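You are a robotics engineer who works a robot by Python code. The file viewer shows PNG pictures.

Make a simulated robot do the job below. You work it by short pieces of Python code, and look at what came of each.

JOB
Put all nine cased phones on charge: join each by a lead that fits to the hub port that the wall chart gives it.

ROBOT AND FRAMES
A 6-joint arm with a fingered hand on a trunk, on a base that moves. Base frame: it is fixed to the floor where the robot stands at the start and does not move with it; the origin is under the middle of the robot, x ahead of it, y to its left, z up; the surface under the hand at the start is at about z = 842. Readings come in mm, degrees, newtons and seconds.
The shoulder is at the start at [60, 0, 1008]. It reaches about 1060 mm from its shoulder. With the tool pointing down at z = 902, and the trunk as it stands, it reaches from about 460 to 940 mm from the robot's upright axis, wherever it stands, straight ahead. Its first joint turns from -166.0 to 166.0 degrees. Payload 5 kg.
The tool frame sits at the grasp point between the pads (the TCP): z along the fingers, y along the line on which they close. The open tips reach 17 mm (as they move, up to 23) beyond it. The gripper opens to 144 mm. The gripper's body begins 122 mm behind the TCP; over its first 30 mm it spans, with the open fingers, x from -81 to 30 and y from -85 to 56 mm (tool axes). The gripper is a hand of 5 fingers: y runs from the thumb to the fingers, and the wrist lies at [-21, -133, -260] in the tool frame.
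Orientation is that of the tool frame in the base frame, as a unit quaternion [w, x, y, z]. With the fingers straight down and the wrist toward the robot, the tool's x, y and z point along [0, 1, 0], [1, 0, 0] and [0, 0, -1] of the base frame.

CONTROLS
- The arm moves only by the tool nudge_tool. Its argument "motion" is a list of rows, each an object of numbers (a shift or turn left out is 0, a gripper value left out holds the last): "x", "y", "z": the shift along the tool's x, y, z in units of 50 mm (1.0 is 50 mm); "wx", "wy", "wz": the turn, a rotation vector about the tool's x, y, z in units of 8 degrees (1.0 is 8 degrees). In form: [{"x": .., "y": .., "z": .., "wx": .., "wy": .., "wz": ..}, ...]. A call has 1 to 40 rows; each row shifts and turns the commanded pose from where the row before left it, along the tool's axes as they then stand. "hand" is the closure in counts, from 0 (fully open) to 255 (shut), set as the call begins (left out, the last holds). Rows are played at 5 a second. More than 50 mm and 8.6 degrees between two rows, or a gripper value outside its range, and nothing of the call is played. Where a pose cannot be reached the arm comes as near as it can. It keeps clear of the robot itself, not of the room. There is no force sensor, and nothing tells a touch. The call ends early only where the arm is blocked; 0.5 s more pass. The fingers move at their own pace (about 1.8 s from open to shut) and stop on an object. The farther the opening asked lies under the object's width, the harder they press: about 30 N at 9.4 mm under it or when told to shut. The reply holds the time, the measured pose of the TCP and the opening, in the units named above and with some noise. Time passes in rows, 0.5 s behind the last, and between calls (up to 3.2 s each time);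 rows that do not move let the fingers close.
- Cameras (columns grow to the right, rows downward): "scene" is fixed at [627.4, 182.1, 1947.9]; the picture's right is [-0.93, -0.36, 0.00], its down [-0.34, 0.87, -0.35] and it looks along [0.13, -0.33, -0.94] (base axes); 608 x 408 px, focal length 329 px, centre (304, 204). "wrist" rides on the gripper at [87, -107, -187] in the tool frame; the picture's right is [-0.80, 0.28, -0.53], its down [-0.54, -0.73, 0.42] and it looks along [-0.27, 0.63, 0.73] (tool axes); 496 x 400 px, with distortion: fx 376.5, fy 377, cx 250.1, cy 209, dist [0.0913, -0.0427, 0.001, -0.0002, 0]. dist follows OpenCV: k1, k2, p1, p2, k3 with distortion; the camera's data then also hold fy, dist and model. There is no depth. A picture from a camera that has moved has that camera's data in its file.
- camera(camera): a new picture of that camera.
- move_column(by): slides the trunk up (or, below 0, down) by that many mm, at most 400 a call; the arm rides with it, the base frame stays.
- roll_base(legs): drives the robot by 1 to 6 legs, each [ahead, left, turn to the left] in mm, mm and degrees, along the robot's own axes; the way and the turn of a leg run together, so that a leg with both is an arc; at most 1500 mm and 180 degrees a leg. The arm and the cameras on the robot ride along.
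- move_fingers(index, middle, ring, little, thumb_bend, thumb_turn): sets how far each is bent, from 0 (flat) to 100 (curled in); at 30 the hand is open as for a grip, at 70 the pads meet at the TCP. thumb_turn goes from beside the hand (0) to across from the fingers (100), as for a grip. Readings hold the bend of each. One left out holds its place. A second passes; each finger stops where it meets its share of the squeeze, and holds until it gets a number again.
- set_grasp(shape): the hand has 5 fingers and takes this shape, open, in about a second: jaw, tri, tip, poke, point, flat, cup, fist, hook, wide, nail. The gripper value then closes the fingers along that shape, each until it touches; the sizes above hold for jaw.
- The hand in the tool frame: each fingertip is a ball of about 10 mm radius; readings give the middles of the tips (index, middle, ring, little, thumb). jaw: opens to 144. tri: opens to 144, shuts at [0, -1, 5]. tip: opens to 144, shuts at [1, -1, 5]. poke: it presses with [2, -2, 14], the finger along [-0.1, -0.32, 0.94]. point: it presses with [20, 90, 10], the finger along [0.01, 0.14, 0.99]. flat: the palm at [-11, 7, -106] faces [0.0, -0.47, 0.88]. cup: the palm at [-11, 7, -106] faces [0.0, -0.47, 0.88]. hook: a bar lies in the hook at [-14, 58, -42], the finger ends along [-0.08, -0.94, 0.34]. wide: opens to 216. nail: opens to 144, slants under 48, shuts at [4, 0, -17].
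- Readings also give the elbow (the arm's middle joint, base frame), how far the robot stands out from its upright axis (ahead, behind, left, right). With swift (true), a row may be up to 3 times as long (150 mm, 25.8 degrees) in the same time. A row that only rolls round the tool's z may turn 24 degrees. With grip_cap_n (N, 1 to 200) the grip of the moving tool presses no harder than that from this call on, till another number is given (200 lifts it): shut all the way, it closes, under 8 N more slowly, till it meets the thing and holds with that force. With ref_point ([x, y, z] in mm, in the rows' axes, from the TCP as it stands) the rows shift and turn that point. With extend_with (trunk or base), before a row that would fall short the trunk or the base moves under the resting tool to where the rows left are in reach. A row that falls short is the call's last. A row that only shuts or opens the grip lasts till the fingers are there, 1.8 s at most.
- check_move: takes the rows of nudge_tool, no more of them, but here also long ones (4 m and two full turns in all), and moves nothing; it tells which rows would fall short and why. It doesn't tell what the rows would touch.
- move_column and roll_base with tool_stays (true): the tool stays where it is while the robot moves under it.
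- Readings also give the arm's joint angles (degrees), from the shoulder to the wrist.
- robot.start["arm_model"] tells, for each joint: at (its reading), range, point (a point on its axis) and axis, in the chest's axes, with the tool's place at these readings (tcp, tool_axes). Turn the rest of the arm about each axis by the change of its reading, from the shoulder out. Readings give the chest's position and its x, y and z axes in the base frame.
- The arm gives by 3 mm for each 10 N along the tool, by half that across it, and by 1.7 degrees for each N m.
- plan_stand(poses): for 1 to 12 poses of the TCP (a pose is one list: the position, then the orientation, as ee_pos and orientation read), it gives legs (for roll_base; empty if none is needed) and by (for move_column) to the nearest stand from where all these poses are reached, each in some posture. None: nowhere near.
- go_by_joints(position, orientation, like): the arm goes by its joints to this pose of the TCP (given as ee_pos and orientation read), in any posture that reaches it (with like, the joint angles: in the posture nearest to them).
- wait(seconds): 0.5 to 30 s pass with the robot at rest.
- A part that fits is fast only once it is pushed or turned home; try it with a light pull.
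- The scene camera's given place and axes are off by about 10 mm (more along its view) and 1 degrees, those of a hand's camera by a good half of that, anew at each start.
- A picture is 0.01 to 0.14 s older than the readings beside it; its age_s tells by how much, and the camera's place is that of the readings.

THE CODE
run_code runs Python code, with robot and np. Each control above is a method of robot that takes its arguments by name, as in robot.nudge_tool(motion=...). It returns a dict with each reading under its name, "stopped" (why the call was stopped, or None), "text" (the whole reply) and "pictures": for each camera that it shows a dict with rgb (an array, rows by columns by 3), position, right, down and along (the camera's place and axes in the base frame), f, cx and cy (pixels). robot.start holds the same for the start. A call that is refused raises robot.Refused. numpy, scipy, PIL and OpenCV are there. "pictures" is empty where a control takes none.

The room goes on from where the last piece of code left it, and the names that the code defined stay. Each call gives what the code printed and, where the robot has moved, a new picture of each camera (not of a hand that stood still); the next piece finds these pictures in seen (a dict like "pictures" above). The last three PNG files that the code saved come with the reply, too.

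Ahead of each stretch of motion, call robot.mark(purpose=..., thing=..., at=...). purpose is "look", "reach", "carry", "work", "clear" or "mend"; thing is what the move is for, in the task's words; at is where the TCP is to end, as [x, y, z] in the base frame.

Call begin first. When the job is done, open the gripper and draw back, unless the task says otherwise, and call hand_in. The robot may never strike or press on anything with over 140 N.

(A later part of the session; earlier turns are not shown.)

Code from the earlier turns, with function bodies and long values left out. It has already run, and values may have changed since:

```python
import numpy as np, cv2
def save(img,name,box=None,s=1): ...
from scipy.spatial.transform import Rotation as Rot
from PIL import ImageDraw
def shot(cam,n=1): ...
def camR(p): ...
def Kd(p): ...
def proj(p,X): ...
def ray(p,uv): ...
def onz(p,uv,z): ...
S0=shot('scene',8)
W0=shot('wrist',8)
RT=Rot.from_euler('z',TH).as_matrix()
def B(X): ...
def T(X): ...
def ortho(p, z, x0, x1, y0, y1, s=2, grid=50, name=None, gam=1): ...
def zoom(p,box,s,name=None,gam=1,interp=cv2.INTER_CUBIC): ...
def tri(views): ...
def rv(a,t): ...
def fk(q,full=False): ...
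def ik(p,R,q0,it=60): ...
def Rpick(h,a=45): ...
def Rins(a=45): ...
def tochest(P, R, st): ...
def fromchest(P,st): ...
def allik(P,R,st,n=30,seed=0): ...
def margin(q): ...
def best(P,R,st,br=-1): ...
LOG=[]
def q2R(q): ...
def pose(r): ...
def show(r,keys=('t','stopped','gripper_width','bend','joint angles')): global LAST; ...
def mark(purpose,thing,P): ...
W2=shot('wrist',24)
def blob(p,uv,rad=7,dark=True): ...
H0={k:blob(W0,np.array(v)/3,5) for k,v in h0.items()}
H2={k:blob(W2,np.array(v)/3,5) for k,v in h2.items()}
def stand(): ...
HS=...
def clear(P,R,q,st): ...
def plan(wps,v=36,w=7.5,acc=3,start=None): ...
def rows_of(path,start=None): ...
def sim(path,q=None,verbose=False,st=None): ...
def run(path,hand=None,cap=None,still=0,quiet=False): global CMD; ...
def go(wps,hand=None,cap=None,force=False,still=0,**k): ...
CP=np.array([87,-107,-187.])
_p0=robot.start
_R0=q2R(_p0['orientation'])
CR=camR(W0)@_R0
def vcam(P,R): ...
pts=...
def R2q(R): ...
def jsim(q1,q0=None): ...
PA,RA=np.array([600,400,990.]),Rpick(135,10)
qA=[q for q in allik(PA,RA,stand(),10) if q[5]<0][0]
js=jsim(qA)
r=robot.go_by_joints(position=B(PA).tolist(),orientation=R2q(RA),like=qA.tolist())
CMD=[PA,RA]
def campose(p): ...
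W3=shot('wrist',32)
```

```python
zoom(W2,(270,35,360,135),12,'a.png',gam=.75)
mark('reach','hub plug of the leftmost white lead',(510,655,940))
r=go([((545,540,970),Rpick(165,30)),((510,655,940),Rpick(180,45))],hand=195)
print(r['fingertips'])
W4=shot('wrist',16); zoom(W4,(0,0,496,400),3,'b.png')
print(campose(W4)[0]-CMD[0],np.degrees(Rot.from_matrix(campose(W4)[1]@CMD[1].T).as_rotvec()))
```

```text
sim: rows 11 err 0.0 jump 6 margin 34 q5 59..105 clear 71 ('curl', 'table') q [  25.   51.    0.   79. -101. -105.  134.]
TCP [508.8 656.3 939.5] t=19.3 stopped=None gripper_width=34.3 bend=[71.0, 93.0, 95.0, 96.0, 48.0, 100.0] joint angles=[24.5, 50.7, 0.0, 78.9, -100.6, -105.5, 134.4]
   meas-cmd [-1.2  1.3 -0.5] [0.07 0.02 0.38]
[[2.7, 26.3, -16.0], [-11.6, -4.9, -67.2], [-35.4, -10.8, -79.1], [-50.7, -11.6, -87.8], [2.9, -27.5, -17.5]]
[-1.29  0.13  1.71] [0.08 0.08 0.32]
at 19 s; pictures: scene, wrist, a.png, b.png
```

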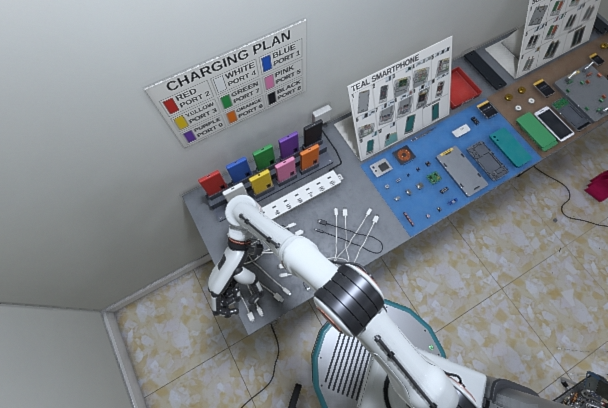

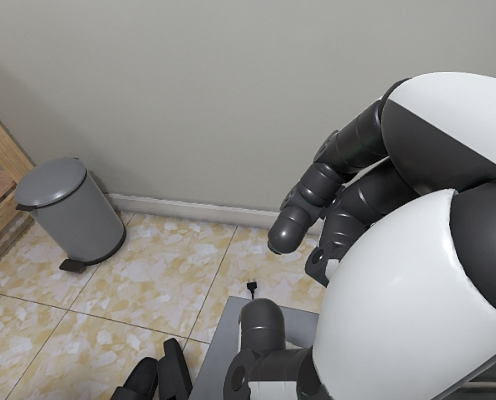

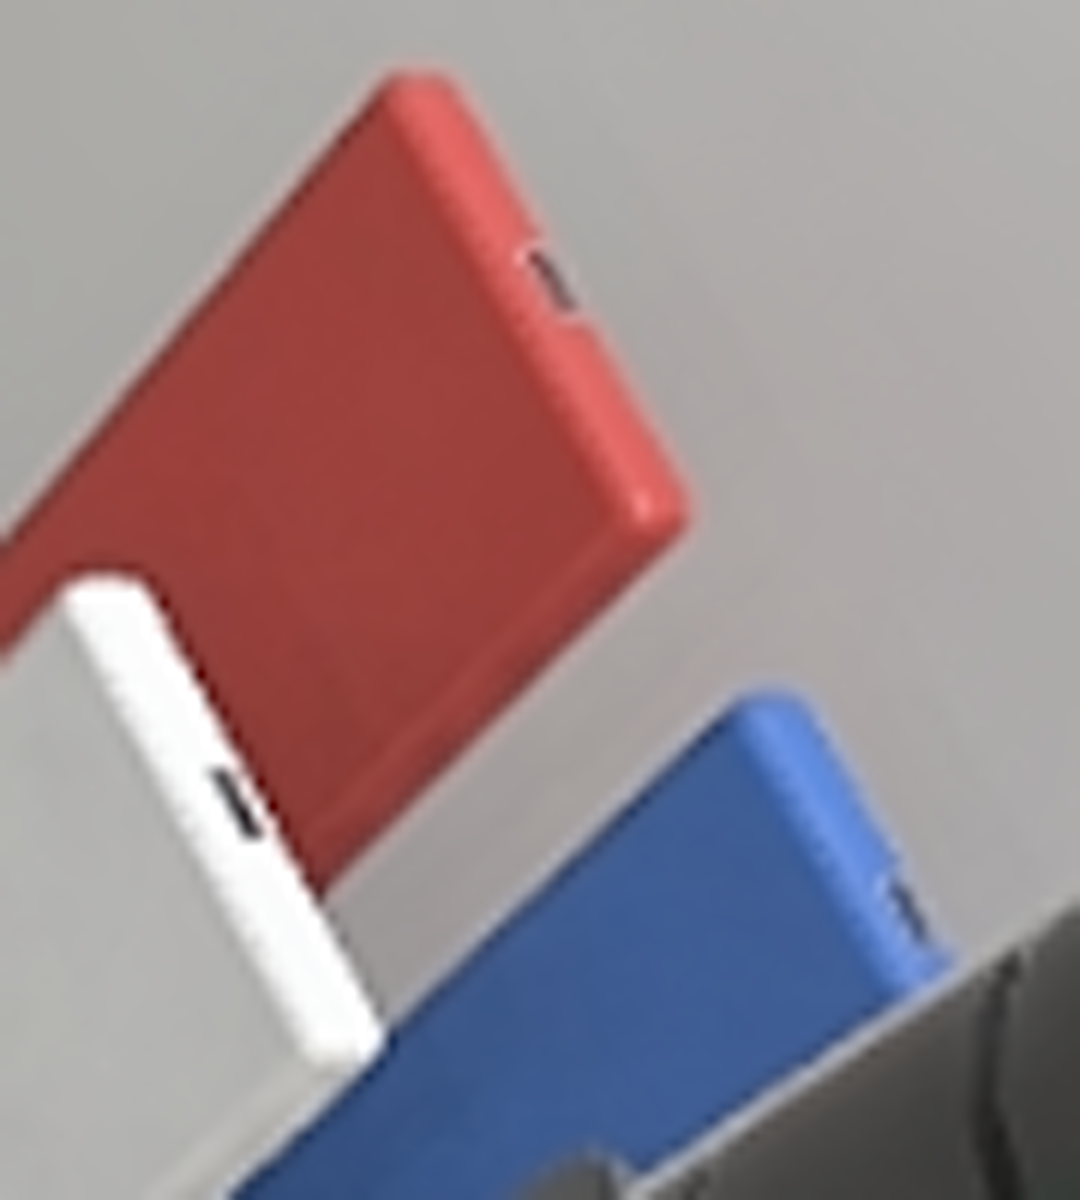

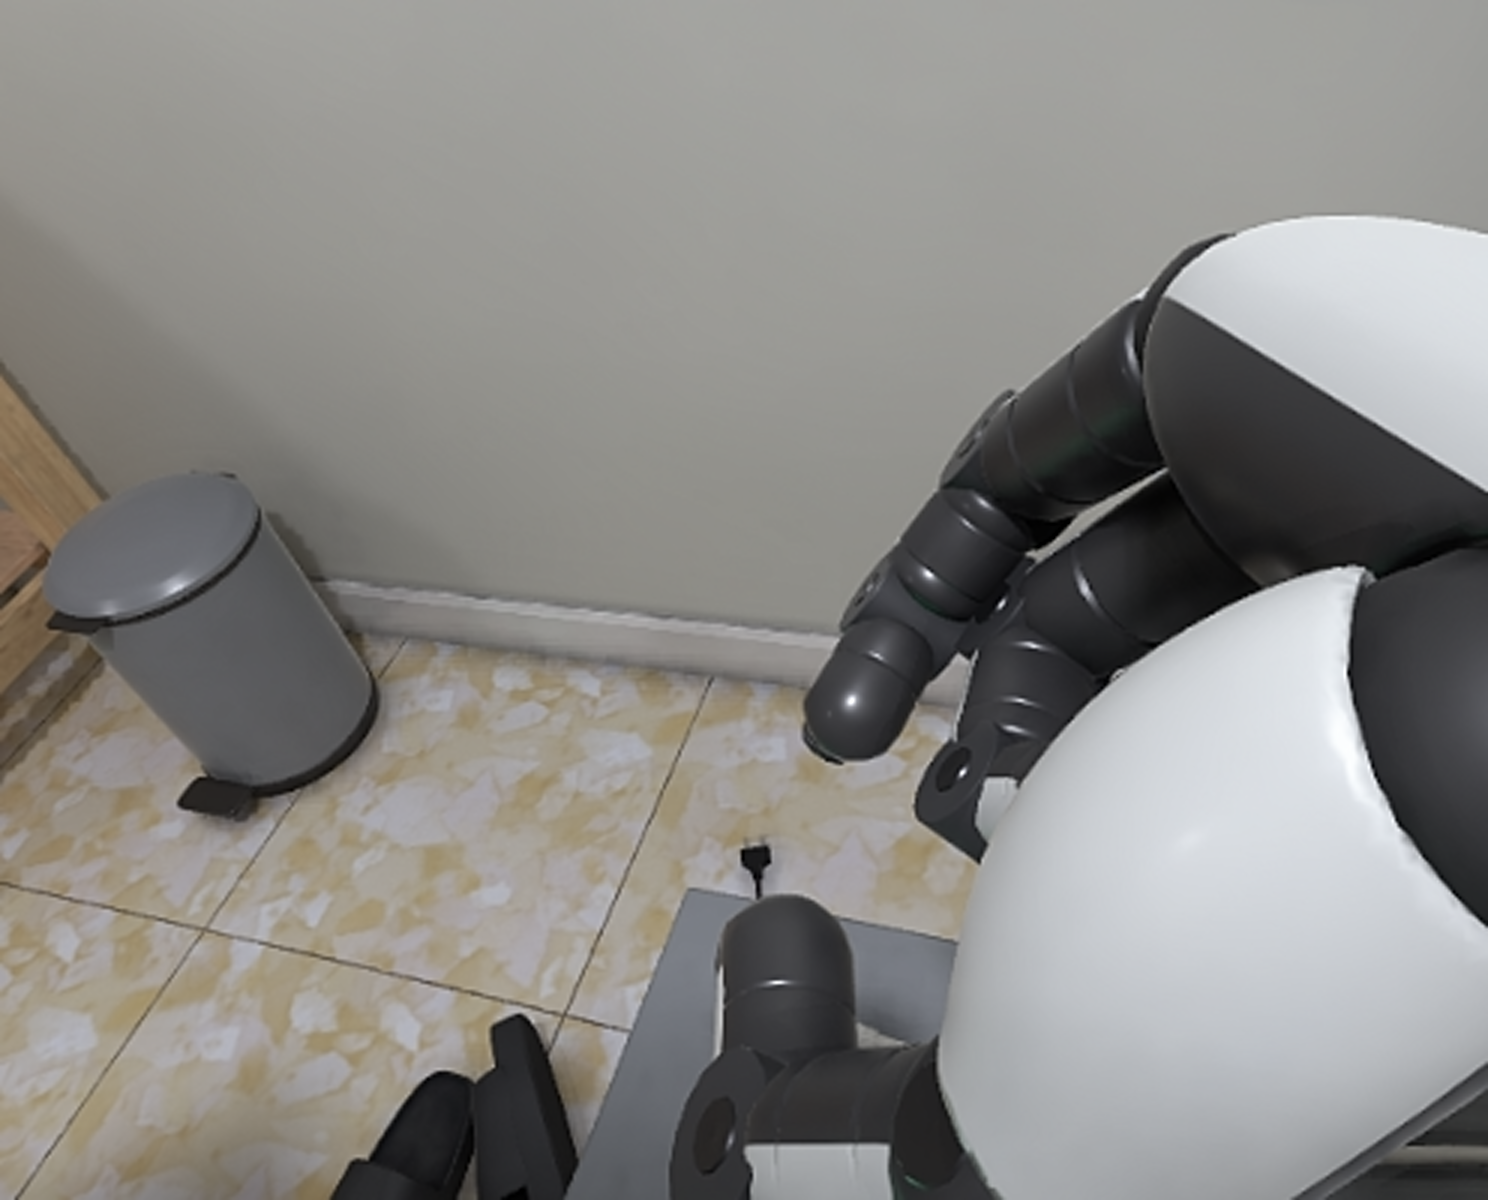

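```python
W4=shot('wrist',32)
def tcam(cp=None,cr=None):
    p={k:W0[k] for k in('f','fy','cx','cy','dist')}; p['position']=CP if cp is None else cp; p['right'],p['down'],p['along']=CR if cr is None else cr; return p
def overlay(p,box,s,pts=(),circ=(),lines=(),name='a.png',gam=.7):
    im=zoom(p,box,s,gam=gam); d=ImageDraw.Draw(im); f=lambda uv:((uv[0]-box[0])*s,(uv[1]-box[1])*s)
    for uv in pts:
        x,y=f(uv); d.line([(x-5,y),(x+5,y)],fill='red'); d.line([(x,y-5),(x,y+5)],fill='red')
    for uv,r in circ:
        x,y=f(uv); d.ellipse([x-r*s,y-r*s,x+r*s,y+r*s],outline='lime')
    for L in lines:
        col='red'
        if isinstance(L,tuple): L,col=L
        d.line([f(u) for u in L],fill=col)
    for x in range(-(-box[0]//10)*10,box[2],10): d.line([((x-box[0])*s,0),((x-box[0])*s,8)],fill='yellow'); d.text(((x-box[0])*s+2,8),str(x),fill='yellow')
    for y in range(-(-box[1]//10)*10,box[3],10): d.line([(0,(y-box[1])*s),(8,(y-box[1])*s)],fill='yellow'); d.text((10,(y-box[1])*s-4),str(y),fill='yellow')
    if name: im.save(name)
    return im
tc=tcam(); ft=np.array(LAST['fingertips'])[[0,4]]
circ=[(proj(tc,f),377*10/((f-CP)@CR[2])) for f in ft]; print(circ)
overlay(W4,(215,190,335,350),9,circ=circ,name='a.png',gam=.55)
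overlay(W3,(255,150,335,230),10,circ=[(proj(tc,np.array([0.4,76.3,4.7])),377*10/((np.array([0.4,76.3,4.7])-CP)@CR[2]))],name='b.png',gam=.55)
```

```text
[(array([272.35, 243.99]), np.float64(16.303622050730986)), (array([248.14, 324.68]), np.float64(19.199568462961995))]
at 19 s; pictures: a.png, b.png
```

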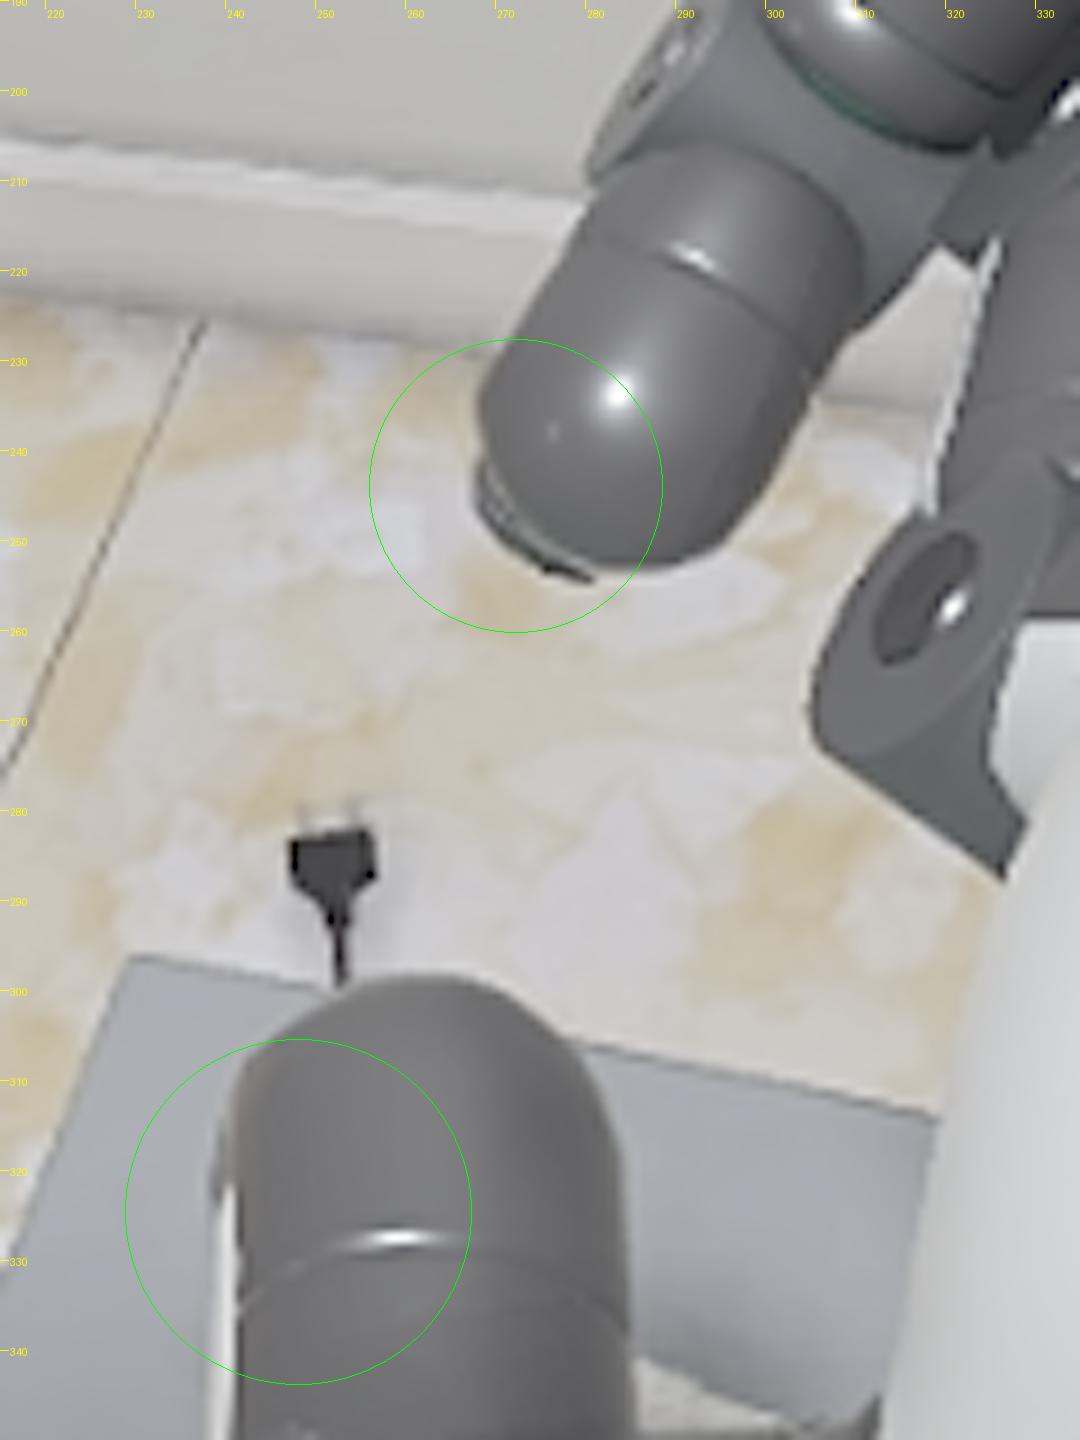

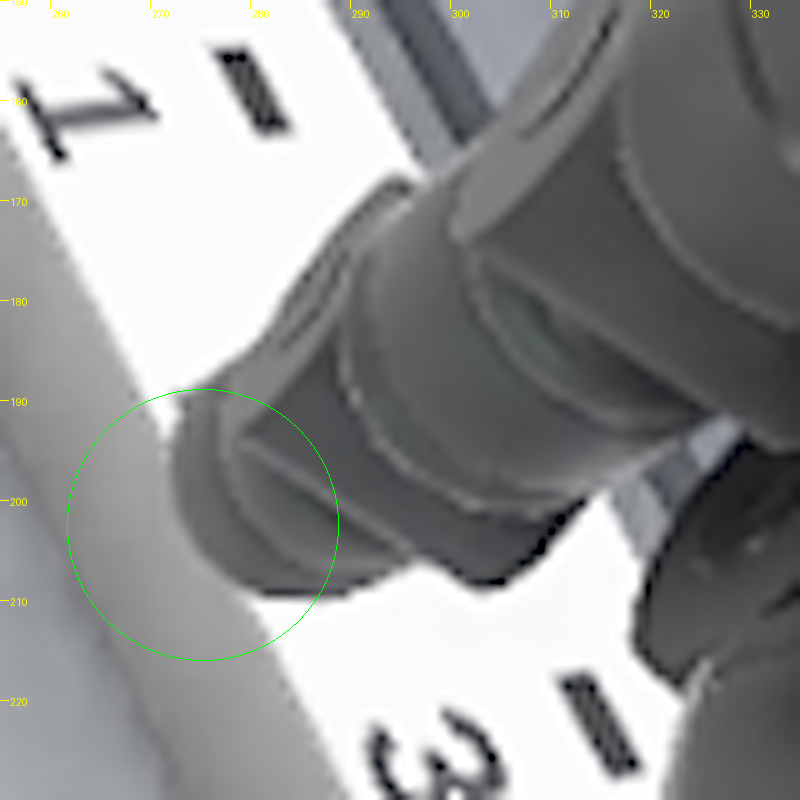

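```python
from scipy.optimize import least_squares
def fkpose(q,st):
    p,r=fk(np.array(q,float)); Rb=Rot.from_euler('z',st[2],degrees=True).as_matrix(); return fromchest(p,st),Rb@r
for l in LOG[1:]:
    c=T(l['chest position']); st=(41.3,329.8,38.6,1147.9); P_,R_=pose(l); pf,rf=fkpose(l['joint angles'],st)
    print((pf-P_).round(1),np.degrees(Rot.from_matrix(rf@R_.T).as_rotvec()).round(2))
VIEW={'W0':W0,'W2':W2,'W3':W3,'W4':W4}
def vpose(p,*ls):
    ps=[campose(p)]+[pose(l) for l in ls]
    return np.mean([a for a,_ in ps],0),Rot.from_matrix([b for _,b in ps]).mean().as_matrix()
VP={'W0':vpose(W0,robot.start),'W2':vpose(W2,LOG[1],LOG[2]),'W3':vpose(W3,LOG[3]),'W4':vpose(W4,LOG[4])}
OBS=[]
for k,v in H0.items(): OBS.append(('W0','h%d'%k,v,.15))
for k,v in H2.items(): OBS.append(('W2','h%d'%k,v,.15))
OBS+=[('W3','h1',blob(W3,(280,159),7),.15),('W3','h3',blob(W3,(315,222.5),6),.3)]
for n,d in {'L3A':{'W0':(102.3,51.4),'W2':(170.9,253.4),'W3':(247.0,329.6)},'L3s':{'W0':(123.3,49.2),'W2':(191.6,240.8),'W3':(274.9,308.6)},'L6A':{'W2':(88,198),'W3':(137.3,251.5)},'L6s':{'W2':(59.6,193.6),'W3':(100.9,247.1)},'L7s':{'W0':(142.1,137.4),'W2':(218.7,365)},'L5s':{'W2':(16.9,271.7),'W3':(31.4,366.4)},'L9A':{'W0':(119.7,101.7),'W2':(192.9,320)},'red':{'W2':(316.1,58.3),'W3':(443.9,46.8)}}.items():
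    for w,uv in d.items(): OBS.append((w,n,np.array(uv),.4))
TOBS=[((2.7,26.3,-16.0),(284.5,236.5),1.2),((.4,76.3,4.7),(285.8,195.8),1.2),((2.9,-27.5,-17.5),(262.5,318.5),2.5)]
HE=np.zeros(6)
def hecam(he=None):
    he=HE if he is None else he; return tcam(CP+he[:3],CR@Rot.from_rotvec(np.radians(he[3:])).as_matrix().T)
def cam_at(P,R,he=None):
    "calibrated camera; axes in the base frame like the pictures"
    t=hecam(he); p=dict(t); p['position']=B(P+R@t['position']); p['right'],p['down'],p['along']=camR(t)@(RT@R).T; return p
def BA(extra=None,sp=.6,sr=.08,verbose=True):
    global HE,PT,VPO
    vs=sorted({o[0] for o in OBS}); ns=sorted({o[1] for o in OBS}); X0=[]
    for n in ns:
        vv=[(cam_at(*VP[o[0]]),o[2]) for o in OBS if o[1]==n]
        X0.append(T(tri(vv)[0]) if len(vv)>1 else T(vv[0][0]['position']+ray(*vv[0])*350))
    byv={v:[o for o in OBS if o[0]==v] for v in vs}
    def res(x,dbg=False):
        he=x[:6]; dv=x[6:6+6*len(vs)].reshape(-1,6); X=dict(zip(ns,x[6+6*len(vs):].reshape(-1,3))); out=[he[:3]/5,he[3:]/.6,dv[:,:3].ravel()/sp,dv[:,3:].ravel()/sr]
        for v,d in zip(vs,dv):
            c=cam_at(VP[v][0]+d[:3],Rot.from_rotvec(np.radians(d[3:])).as_matrix()@VP[v][1],he); oo=byv[v]
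            e=proj(c,B(np.array([X[o[1]] for o in oo])))-np.array([o[2] for o in oo]); out.append((e/np.array([o[3] for o in oo])[:,None]).ravel())
            if dbg: print(v,'d',d.round(2),'rms',np.sqrt((e**2).mean()).round(2),[(o[1],ee.round(1).tolist()) for o,ee in zip(oo,e) if np.abs(ee).max()>2*o[3]])
        t=hecam(he)
        for a,uv,s in TOBS:
            e=proj(t,np.array(a))-uv; out.append(e/s)
            if dbg: print('tip',e)
        hs=[X['h%d'%k] for k in range(1,10)]; D=np.diff(hs,axis=0); out+=[(np.linalg.norm(D,axis=1)-45)/.05,D[:,2]/.03,np.diff(D[:,0])/.03]
        if extra: out.append(extra(X))
        return np.concatenate(out)
    x0=np.r_[HE,np.zeros(6*len(vs)),np.ravel(X0)]
    s=least_squares(res,x0,loss='soft_l1',f_scale=2,max_nfev=40); HE=s.x[:6]; PT=dict(zip(ns,s.x[6+6*len(vs):].reshape(-1,3)))
    VPO={v:(VP[v][0]+d[:3],Rot.from_rotvec(np.radians(d[3:])).as_matrix()@VP[v][1]) for v,d in zip(vs,s.x[6:6+6*len(vs)].reshape(-1,6))}
    sd=np.sqrt(np.diag(np.linalg.pinv(s.jac.T@s.jac)))
    print('HE',HE,'+-',sd[:6])
    if verbose:
        res(s.x,True)
        for n,e in zip(ns,sd[6+6*len(vs):].reshape(-1,3)): print(n,PT[n].round(2),e.round(1))
BA()
```

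```text
[0.4 1.3 0.2] [-0.08 -0.07 -0.03]
[ 0.7  0.6 -0.1] [ 0.01  0.02 -0.12]
[-0.5 -0.6  0.9] [-0.22 -0.2  -0.02]
[ 0.2 -0.8  1.7] [-0.04 -0.2  -0.07]
HE [-20.19  -9.5   -3.3   -0.81   2.71  -1.27] +- [6.96 5.58 4.67 0.44 0.74 0.4 ]
W0 d [ 1.85 -3.47 -0.53 -0.14 -0.19  0.14] rms 3.65 [('h3', [-0.1, 0.9]), ('h4', [0.1, -0.3]), ('h5', [-0.0, -0.4]), ('h6', [-0.1, -0.9]), ('h7', [-1.7, -1.1]), ('h8', [-11.0, -2.8]), ('h9', [3.0, 7.0]), ('L3A', [2.0, 5.7]), ('L3s', [1.3, 5.7]), ('L7s', [0.5, 3.2]), ('L9A', [1.3, 4.0])]
W2 d [ 0.55 -6.68  1.53 -0.06  0.06 -0.59] rms 3.01 [('h1', [0.0, 4.8]), ('h2', [-6.3, -0.9]), ('h3', [-0.3, -1.4]), ('h4', [1.1, -1.1]), ('h5', [1.8, 0.1]), ('h6', [3.1, 1.5]), ('h7', [2.7, 4.0]), ('h8', [-4.1, 11.9]), ('L3A', [-0.8, -1.5]), ('L3s', [-1.3, -1.6]), ('L7s', [-0.4, -1.9]), ('L5s', [1.1, -0.1]), ('L9A', [-1.0, -2.1]), ('red', [-2.6, 0.5])]
W3 d [-1.33  2.57  1.43  0.08  0.01 -0.06] rms 1.49 [('h1', [3.7, 3.2]), ('h3', [2.3, -1.1]), ('red', [-1.4, -1.0])]
tip [-22.96  -5.71]
tip [-17.83  -1.68]
tip [-28.06 -12.25]
L3A [647.13 390.62 871.27] [10.1  4.8 11.1]
L3s [683.65 398.71 869.98] [10.2  4.8  9.6]
L5s [485.73 430.26 852.56] [8.6 4.8 8.7]
L6A [585.37 501.79 848.54] [ 9.8  8.1 15.2]
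L6s [555.71 515.77 847.65] [ 9.1  7.2 12.2]
L7s [647.41 238.77 864.81] [9.5 5.2 8.2]
L9A [638.73 301.56 867.09] [ 9.9  5.2 10.3]
h1 [731.76 519.55 935.16] [20.  15.3 21.8]
h2 [742.41 500.73 913.24] [13.2  5.3  8.1]
h3 [752.38 456.87 911.58] [9.4 4.8 7. ]
h4 [751.37 411.86 913.1 ] [9.6 4.8 7.3]
h5 [750.14 366.87 912.59] [9.8 4.8 7.4]
h6 [748.45 321.88 913.35] [10.   4.8  7.5]
h7 [743.76 277.05 913.82] [10.8  4.8  7.6]
h8 [721.5  232.67 919.97] [21.1 10.4 15.5]
h9 [699.78 147.93 960.43] [37.8 28.9 44.7]
red [ 911.87  560.8  1044.06] [17.7  8.1  8.6]
at 19 s; pictures: none, as the robot has not moved
```

```python
PT={'h%d'%k:np.array([773+.82*(3-k),466.6+45*(3-k),885.]) for k in range(1,10)}; HE=np.zeros(6)
def BA(extra=None,sp=.6,sr=.08,verbose=True):
    global HE,PT,VPO
    vs=sorted({o[0] for o in OBS}); ns=sorted({o[1] for o in OBS}); X0=[]
    for n in ns:
        vv=[(cam_at(*VP[o[0]]),o[2]) for o in OBS if o[1]==n]
        X0.append(PT[n] if n in PT else T(tri(vv)[0]))
    byv={v:[o for o in OBS if o[0]==v] for v in vs}
    def res(x,dbg=False):
        he=x[:6]; dv=x[6:6+6*len(vs)].reshape(-1,6); X=dict(zip(ns,x[6+6*len(vs):].reshape(-1,3))); out=[he[:3]/5,he[3:]/.6,dv[:,:3].ravel()/sp,dv[:,3:].ravel()/sr]
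        for v,d in zip(vs,dv):
            c=cam_at(VP[v][0]+d[:3],Rot.from_rotvec(np.radians(d[3:])).as_matrix()@VP[v][1],he); oo=byv[v]
            e=proj(c,B(np.array([X[o[1]] for o in oo])))-np.array([o[2] for o in oo]); out.append((e/np.array([o[3] for o in oo])[:,None]).ravel())
            if dbg: print(v,'d',d.round(2),'rms',np.sqrt((e**2).mean()).round(2),[(o[1],ee.round(1).tolist()) for o,ee in zip(oo,e) if np.abs(ee).max()>2*o[3]])
        t=hecam(he)
        for a,uv,s in TOBS:
            e=proj(t,np.array(a))-uv; out.append(e/s)
            if dbg: print('tip',e)
        hs=[X['h%d'%k] for k in range(1,10)]; D=np.diff(hs,axis=0); out+=[(np.linalg.norm(D,axis=1)-45)/.05,D[:,2]/.03,np.diff(D[:,0])/.03]
        if extra: out.append(extra(X))
        return np.concatenate(out)
    x0=np.r_[HE,np.zeros(6*len(vs)),np.ravel(X0)]
    s=least_squares(res,x0,method='lm'); HE=s.x[:6]; PT.update(dict(zip(ns,s.x[6+6*len(vs):].reshape(-1,3))))
    VPO={v:(VP[v][0]+d[:3],Rot.from_rotvec(np.radians(d[3:])).as_matrix()@VP[v][1]) for v,d in zip(vs,s.x[6:6+6*len(vs)].reshape(-1,6))}
    sd=np.sqrt(np.diag(np.linalg.pinv(s.jac.T@s.jac)))
    print('HE',HE,'+-',sd[:6],'cost',round(s.cost,1))
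    if verbose:
        res(s.x,True)
        for n,e in zip(ns,sd[6+6*len(vs):].reshape(-1,3)): print(n,PT[n].round(2),e.round(1))
BA()
```

```text
HE [ 0.85 -2.1   8.22  0.19  0.3  -0.04] +- [1.45 1.91 2.23 0.24 0.24 0.18] cost 8.5
W0 d [-0.1  -0.01  0.04  0.01  0.   -0.  ] rms 0.11 []
W2 d [ 0.16 -0.24  0.16 -0.01 -0.02 -0.04] rms 0.08 []
W3 d [-0.06  0.24 -0.2  -0.    0.01  0.04] rms 0.21 []
tip [-0.01  0.29]
tip [-0.05 -0.06]
tip [-0.78 -0.54]
L3A [648.59 392.91 853.36] [2.2 1.  2.5]
L3s [686.15 400.35 852.38] [2.3 1.  2.5]
L5s [482.96 431.91 847.54] [2.1 1.3 4.4]
L6A [579.79 497.58 847.53] [3.4 3.7 9. ]
L6s [551.29 511.12 846.37] [2.6 3.  6.8]
L7s [647.67 239.64 851.21] [2.5 1.  2.5]
L9A [639.44 302.75 852.05] [2.4 1.  2.5]
h1 [770.23 556.85 875.4 ] [2.  1.1 2.4]
h2 [769.41 511.86 875.4 ] [2.  1.1 2.4]
h3 [768.59 466.87 875.41] [2.  1.1 2.4]
h4 [767.77 421.88 875.4 ] [2.1 1.1 2.4]
h5 [766.95 376.88 875.4 ] [2.2 1.1 2.4]
h6 [766.12 331.89 875.4 ] [2.2 1.1 2.4]
h7 [765.3 286.9 875.4] [2.3 1.1 2.4]
h8 [764.47 241.9  875.4 ] [2.4 1.  2.4]
h9 [763.65 196.92 875.4 ] [2.5 1.  2.4]
red [ 908.75  564.69 1031.46] [4.7 2.5 3.6]
at 19 s; pictures: none, as the robot has not moved
```

```python
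def calcam(p,pr):
    c=cam_at(*pr); c['rgb']=p['rgb']; c['f32']=p['f32']; return c
C3=calcam(W3,VPO['W3'])
ortho(C3,850,450,600,480,700,6,grid=10,name='a.png')
S0=S0 if 'f32' in S0 else None
SOBS=[('h%d'%k,blob(S0,proj(S0,B([784-.4*(k-1),557-46.2*(k-1),842])),3)) for k in range(1,10)]
SOBS+=[('L6A',proj(S0,B([582,493.5,845]))),('L6s',proj(S0,B([554,507.5,845]))),('red',np.array([190+205/11,112+703/11])),('L7s',proj(S0,B([654,236.5,842])))]
def scam(x):
    p=dict(S0); p['position']=S0['position']+x[:3]; p['right'],p['down'],p['along']=camR(S0)@Rot.from_rotvec(np.radians(x[3:])).as_matrix().T; return p
def sres(x): return np.r_[x[:3]/10,x[3:]/1,np.ravel([(proj(scam(x),B(PT[n]))-uv)/(.2 if n[0]=='h' else .6) for n,uv in SOBS])]
s=least_squares(sres,np.zeros(6)); SX=s.x; print(SX,sres(SX).round(1))
def scene(n=8):
    p=shot('scene',n); c=scam(SX); c['rgb']=p['rgb']; c['f32']=p['f32']; return c
ortho(scam(SX),850,450,600,480,700,6,grid=10,name='b.png')
```

```text
[ 2.29  2.66  7.63  0.14  0.13 -0.44] [ 0.2  0.3  0.8  0.1  0.1 -0.4  0.5  0.2 -0.3 -0.7  0.2  0.7  0.9  0.1  0.6  0.4  0.5  0.6 -1.3 -1.5 -0.3 -0.5  0.2  0.8 -0.9  0.1 -0.4  0.3 -1.5 -0.7 -0.2
  0.1]
at 19 s; pictures: a.png, b.png
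```

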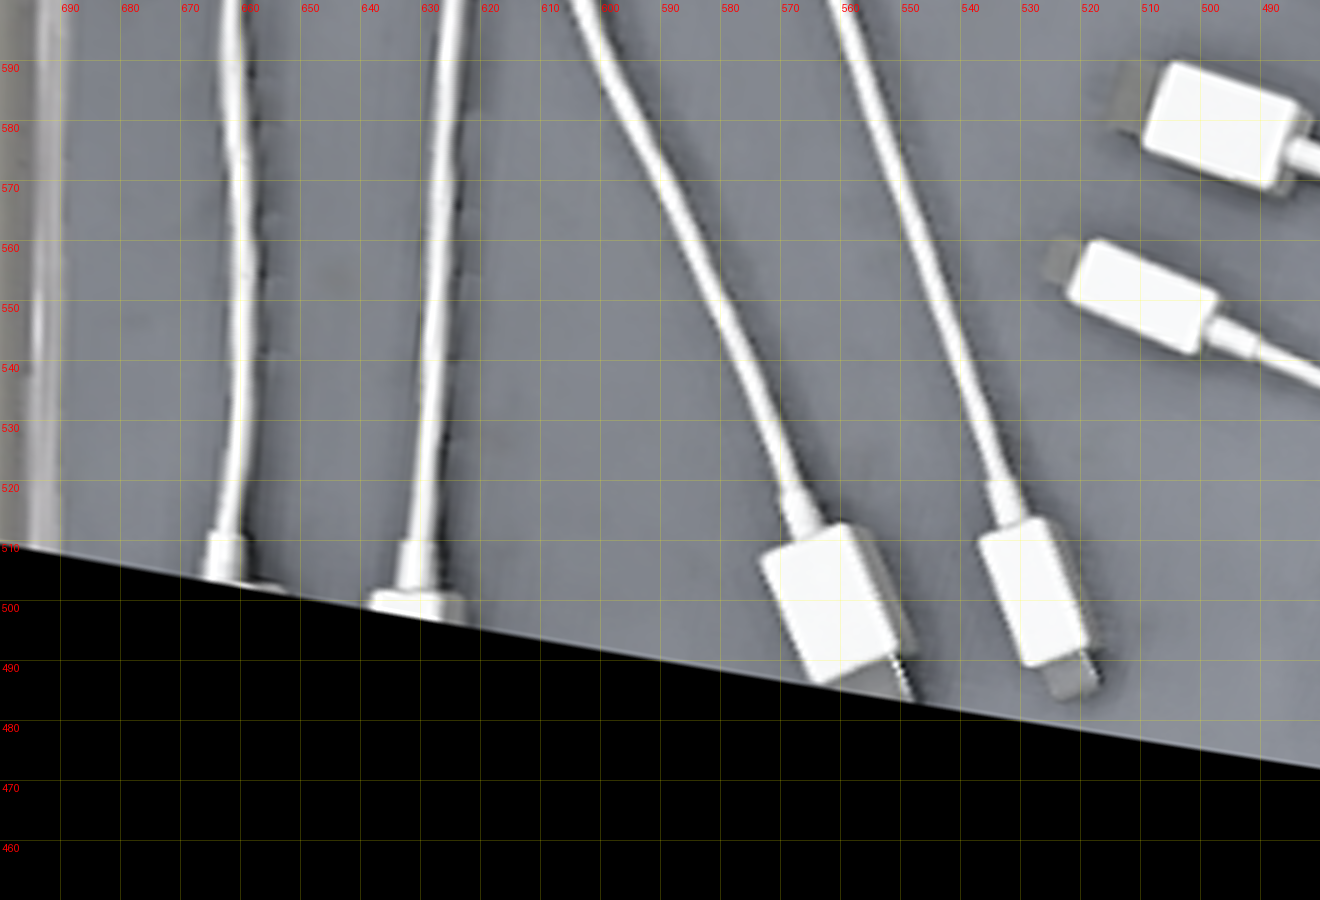

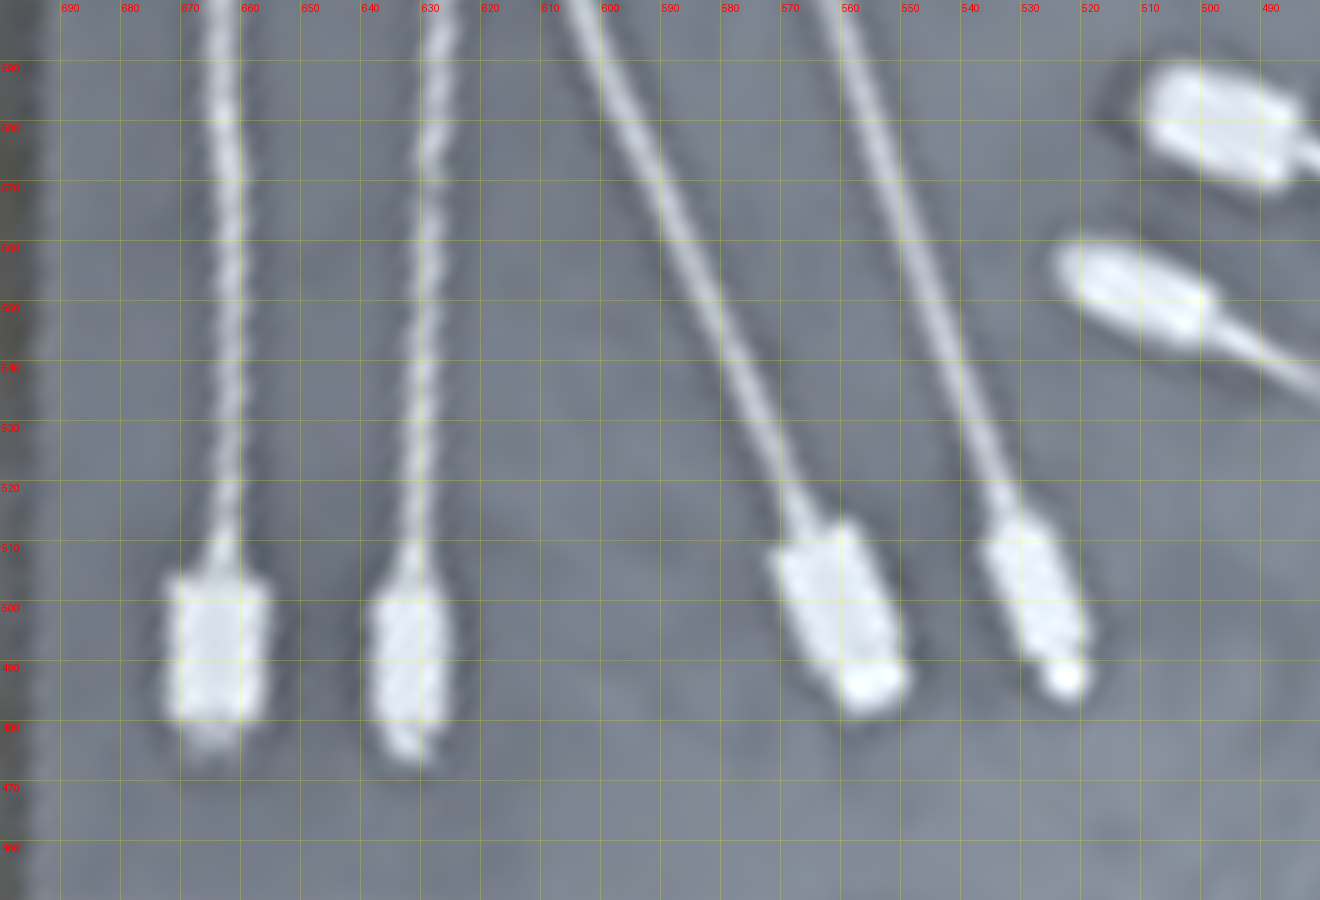

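```python
t=hecam()
def onplane(p,uv,n,d):
    v=ray(p,np.array(uv,float)); n=np.array(n,float); return p['position']+v*((d-p['position']@n)/(v@n))
for n,uv,x in [('mid DIP pin',(317.5,256),-3),('mid DIP pin',(317.5,256),-6),('mid PIP pin',(334,201),-4),('idx DIP pin',(288,197),12),('idx PIP pin',(323,148),14),('thumb IP pin',(238,378),15),('mid knuckle edge',(305,270),-5)]:
    print(n,onplane(t,uv,(1,0,0),x))
overlay(W4,(260,90,420,300),7,name='a.png',gam=.5)
S4=scene(16); zoom(S4,(195,230,285,335),13,'b.png',gam=.7)
zoom(S0,(410,110,560,200),10,'c.png',gam=.7)
```

```text
mid DIP pin [ -3.     3.5  -45.46]
mid DIP pin [ -6.     7.22 -41.06]
mid PIP pin [ -4.    41.65 -48.35]
idx DIP pin [ 12.    48.27 -23.28]
idx PIP pin [ 14.    69.41 -52.18]
thumb IP pin [ 15.   -63.89 -35.27]
mid knuckle edge [ -5.     0.32 -34.06]
at 19 s; pictures: a.png, b.png, c.png
```

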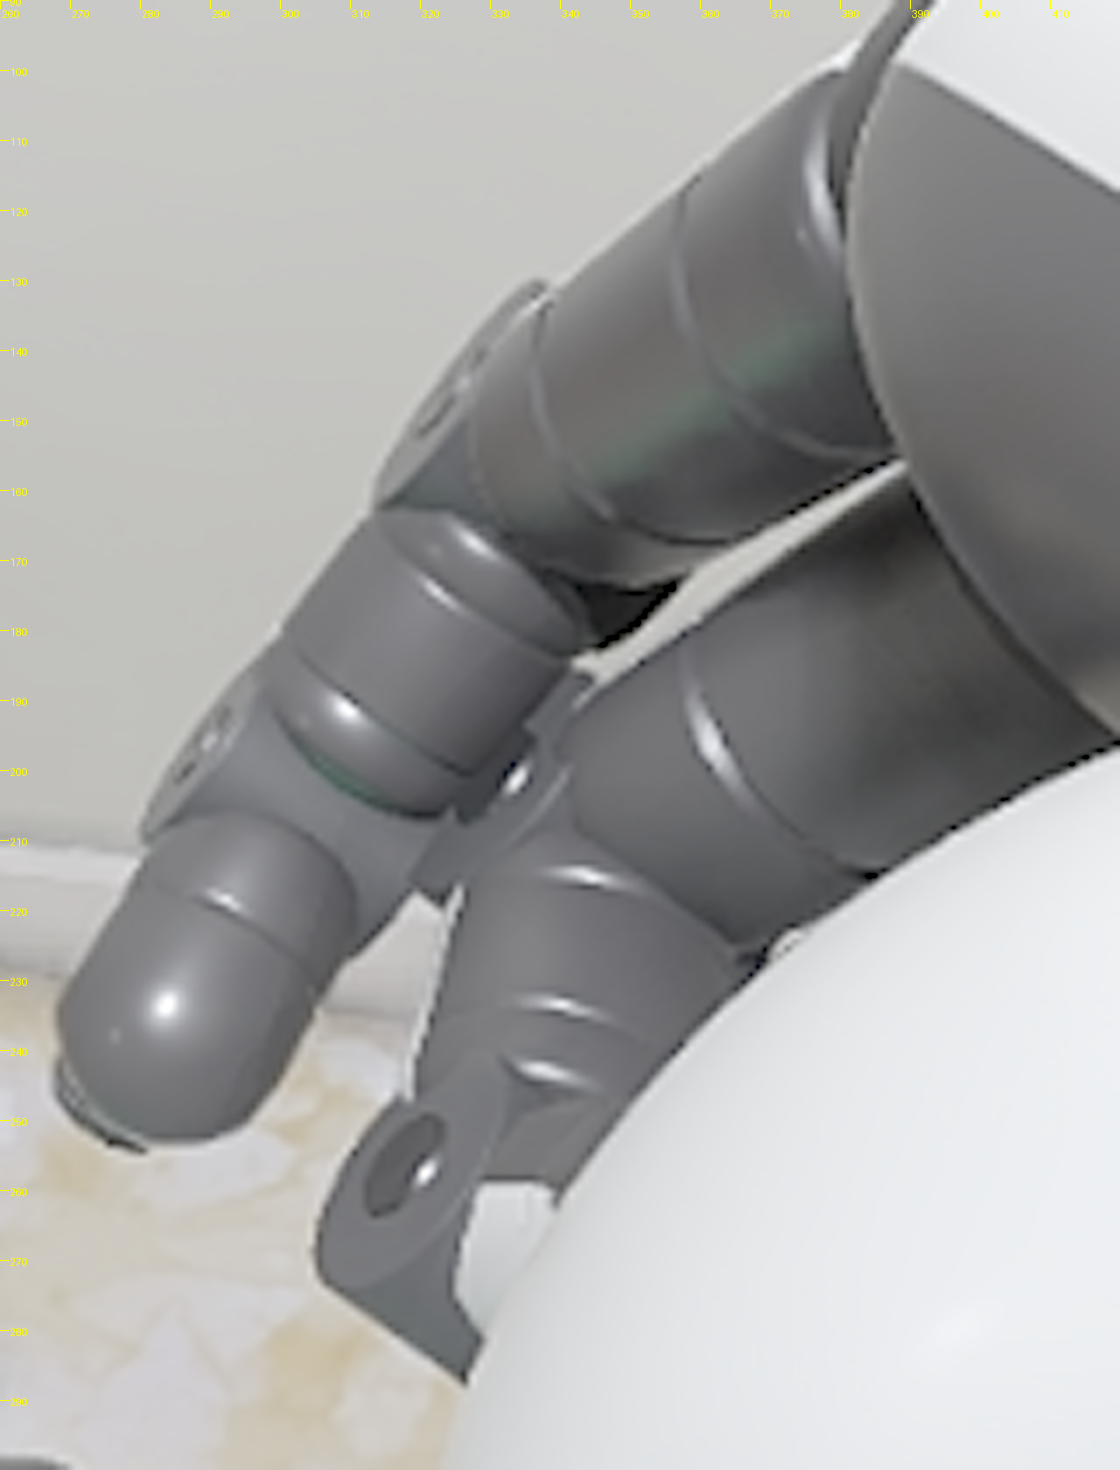

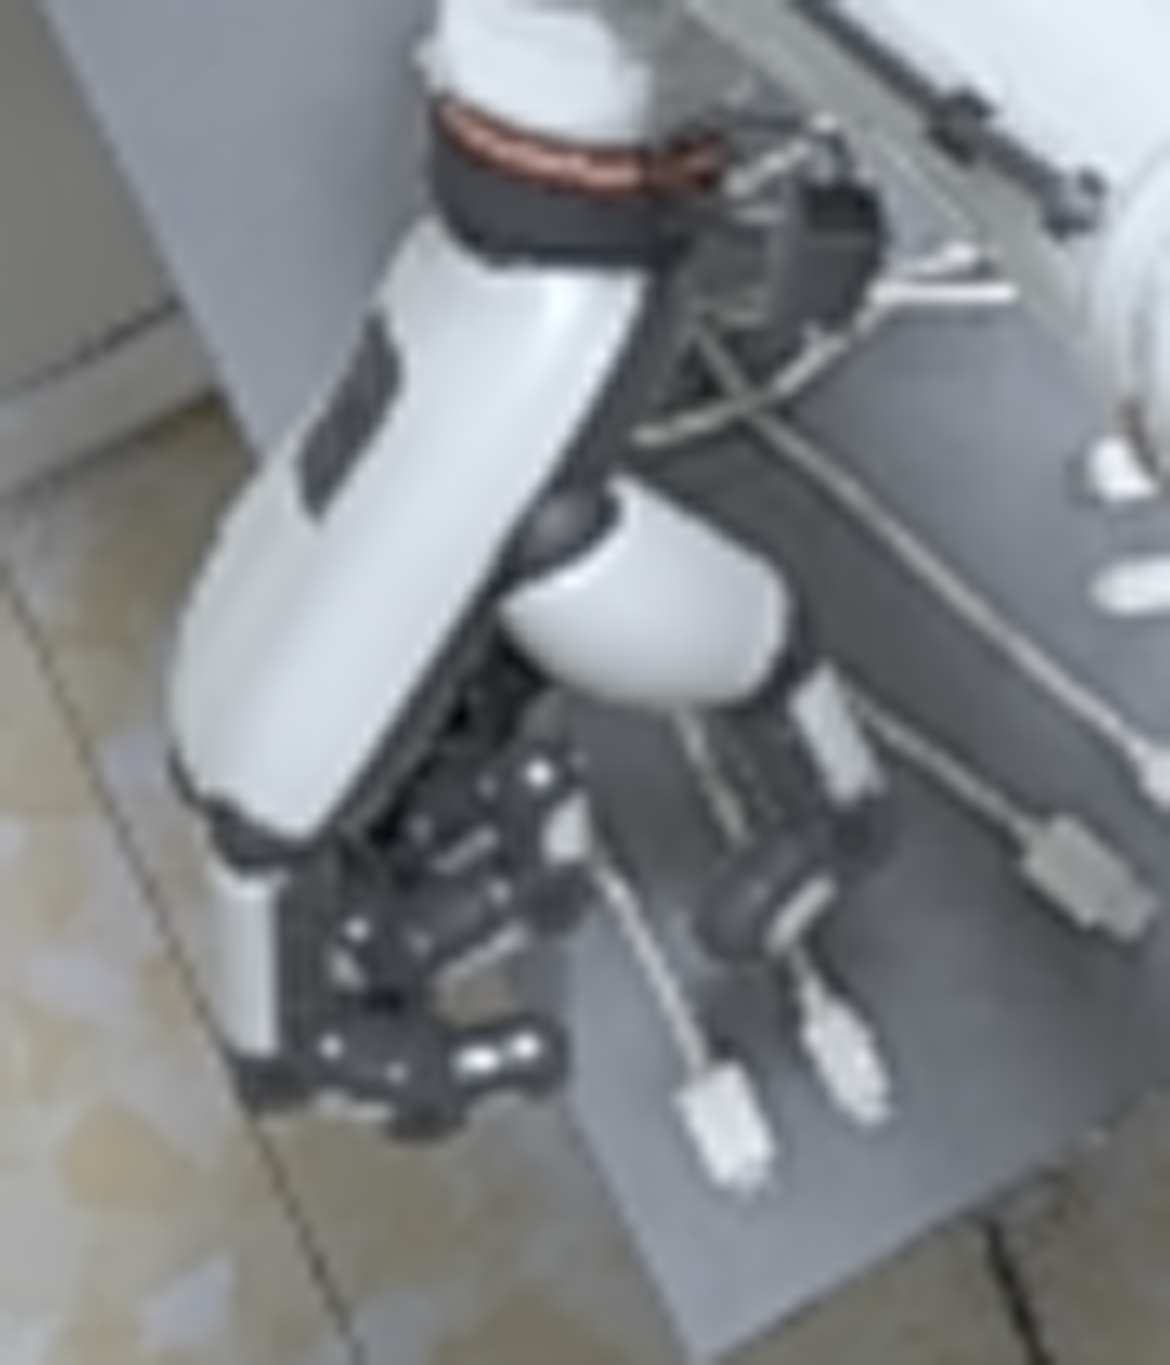

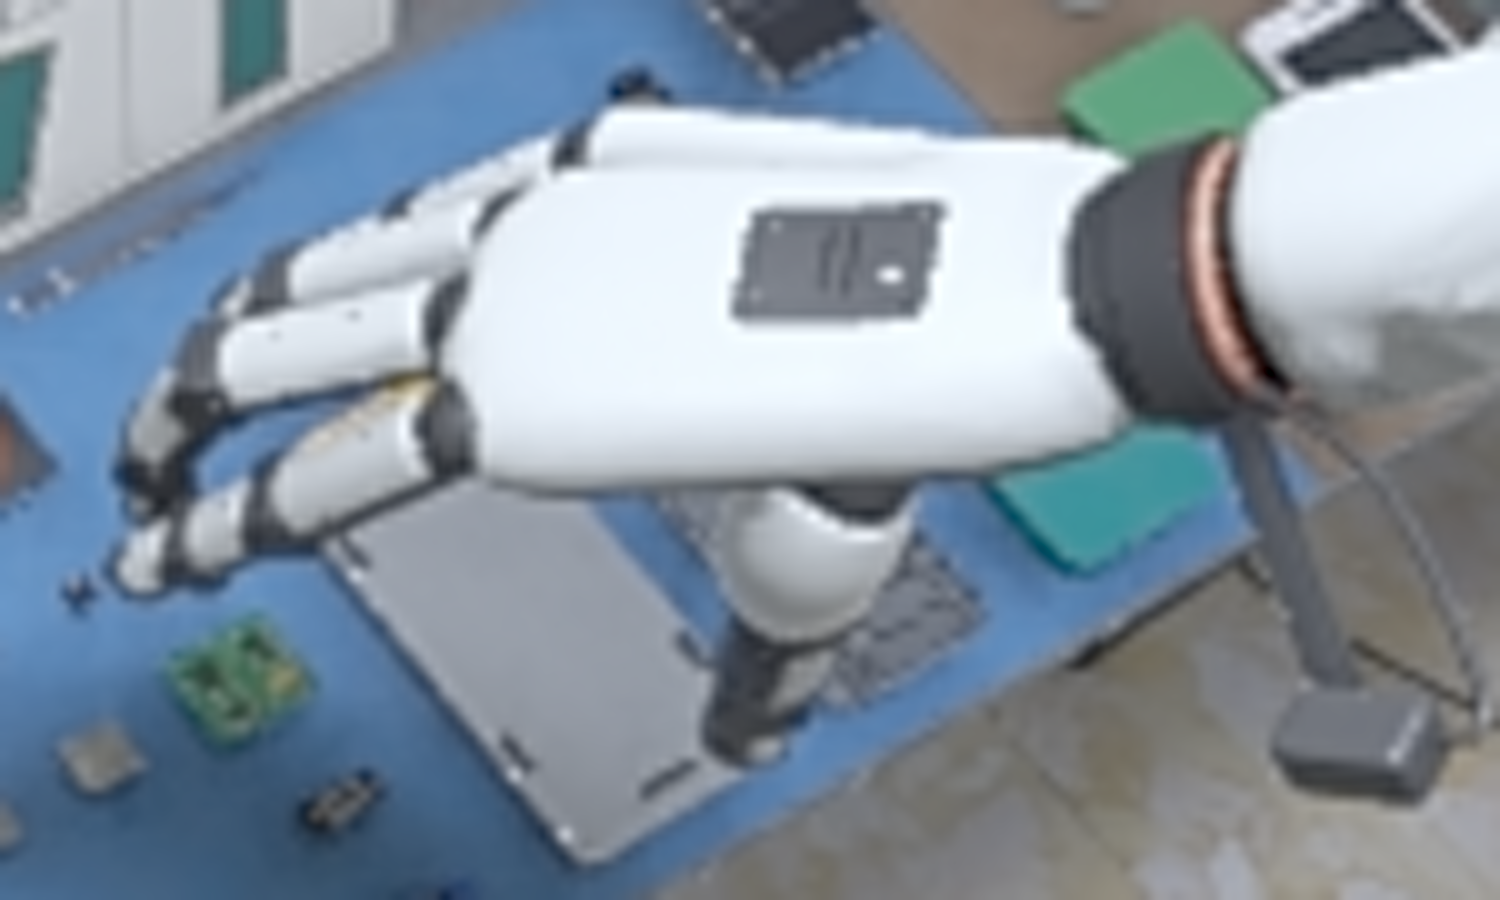

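```python
GT=np.array([1.,0,4.5]); ZT=842.; AA=40
HS.update({'curl':((-58,15,-68),14),'curl2':((-38,38,-53),14),'knuckle':((5,55,-45),14)})
def tcp_for(G,R): return np.array(G,float)-R@GT
def los(R): v=hecam()['position']-GT; return R@(v/np.linalg.norm(v))
def cnt(w): return int(round(255*(1-w/144)))
def curpose(p=None):
    ps=[pose(LAST)]+([campose(p)] if p is not None else [])
    return np.mean([a for a,_ in ps],0),Rot.from_matrix([b for _,b in ps]).mean().as_matrix()
NV=[5]
def look(n=12):
    p=shot('wrist',n); pr=curpose(p); k='W%d'%NV[0]; NV[0]+=1; VIEW[k]=p; VP[k]=pr
    c=calcam(p,pr); c['key']=k; c['cmd']=(CMD[0].copy(),CMD[1].copy()); c['pr']=pr; c['q']=LAST['joint angles']; c['ft']=LAST['fingertips']; c['st']=stand()
    print(k,'pose-cmd',(pr[0]-CMD[0]).round(1),np.degrees(Rot.from_matrix(pr[1]@CMD[1].T).as_rotvec()).round(2),'fk-cmd',(fkpose(LAST['joint angles'],ST)[0]-CMD[0]).round(1))
    return c
ST=(41.3,329.8,38.6,1147.9)
G=np.array([496,664.2,ZT+10]); R1=Rpick(178,AA)
r=robot.set_grasp(shape='tip'); show(r); print(r['fingertips'])
r=go([(tcp_for(G,R1)+los(R1)*30,R1)],hand=cnt(23),v=12,acc=2)
print(r['fingertips'])
C5=look()
ortho(C5,850,450,540,610,710,10,grid=10,name='a.png'); zoom(C5,(150,180,400,400),5,'b.png',gam=.7)
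```

```text
TCP [509.2 656.2 939.6] t=20.2 stopped=None gripper_width=137.2 bend=[31.0, 93.0, 95.0, 96.0, 31.0, 97.0] joint angles=[24.6, 50.6, 0.0, 79.0, -100.5, -105.4, 134.3]
[[-1.1, 79.9, 4.6], [-11.6, -4.9, -67.2], [-35.4, -10.8, -79.1], [-50.7, -11.6, -87.8], [0.4, -81.2, 3.3]]
  sim: rows 7 err 0.0 jump 2 margin 39 q5 93..104 clear 36 ('curl', 'table') q [  25.   52.    0.   85. -105.  -93.  122.]
TCP [505.5 650.  880.9] t=22.3 stopped=None gripper_width=27.5 bend=[61.0, 93.0, 95.0, 96.0, 63.0, 100.0] joint angles=[25.2, 51.7, 0.0, 84.6, -105.0, -93.3, 122.2]
   meas-cmd [-0.4  0.3  0.5] [-0.06  0.32  0.1 ]
[[1.5, 24.1, 5.6], [-12.2, -5.7, -66.6], [-35.4, -10.8, -79.1], [-50.7, -11.6, -87.8], [1.4, -25.1, 4.1]]
W5 pose-cmd [-0.7 -0.4  0.8] [-0.1   0.37  0.14] fk-cmd [-0.7 -0.8  1.8]
at 22 s; pictures: scene, wrist, a.png, b.png
```

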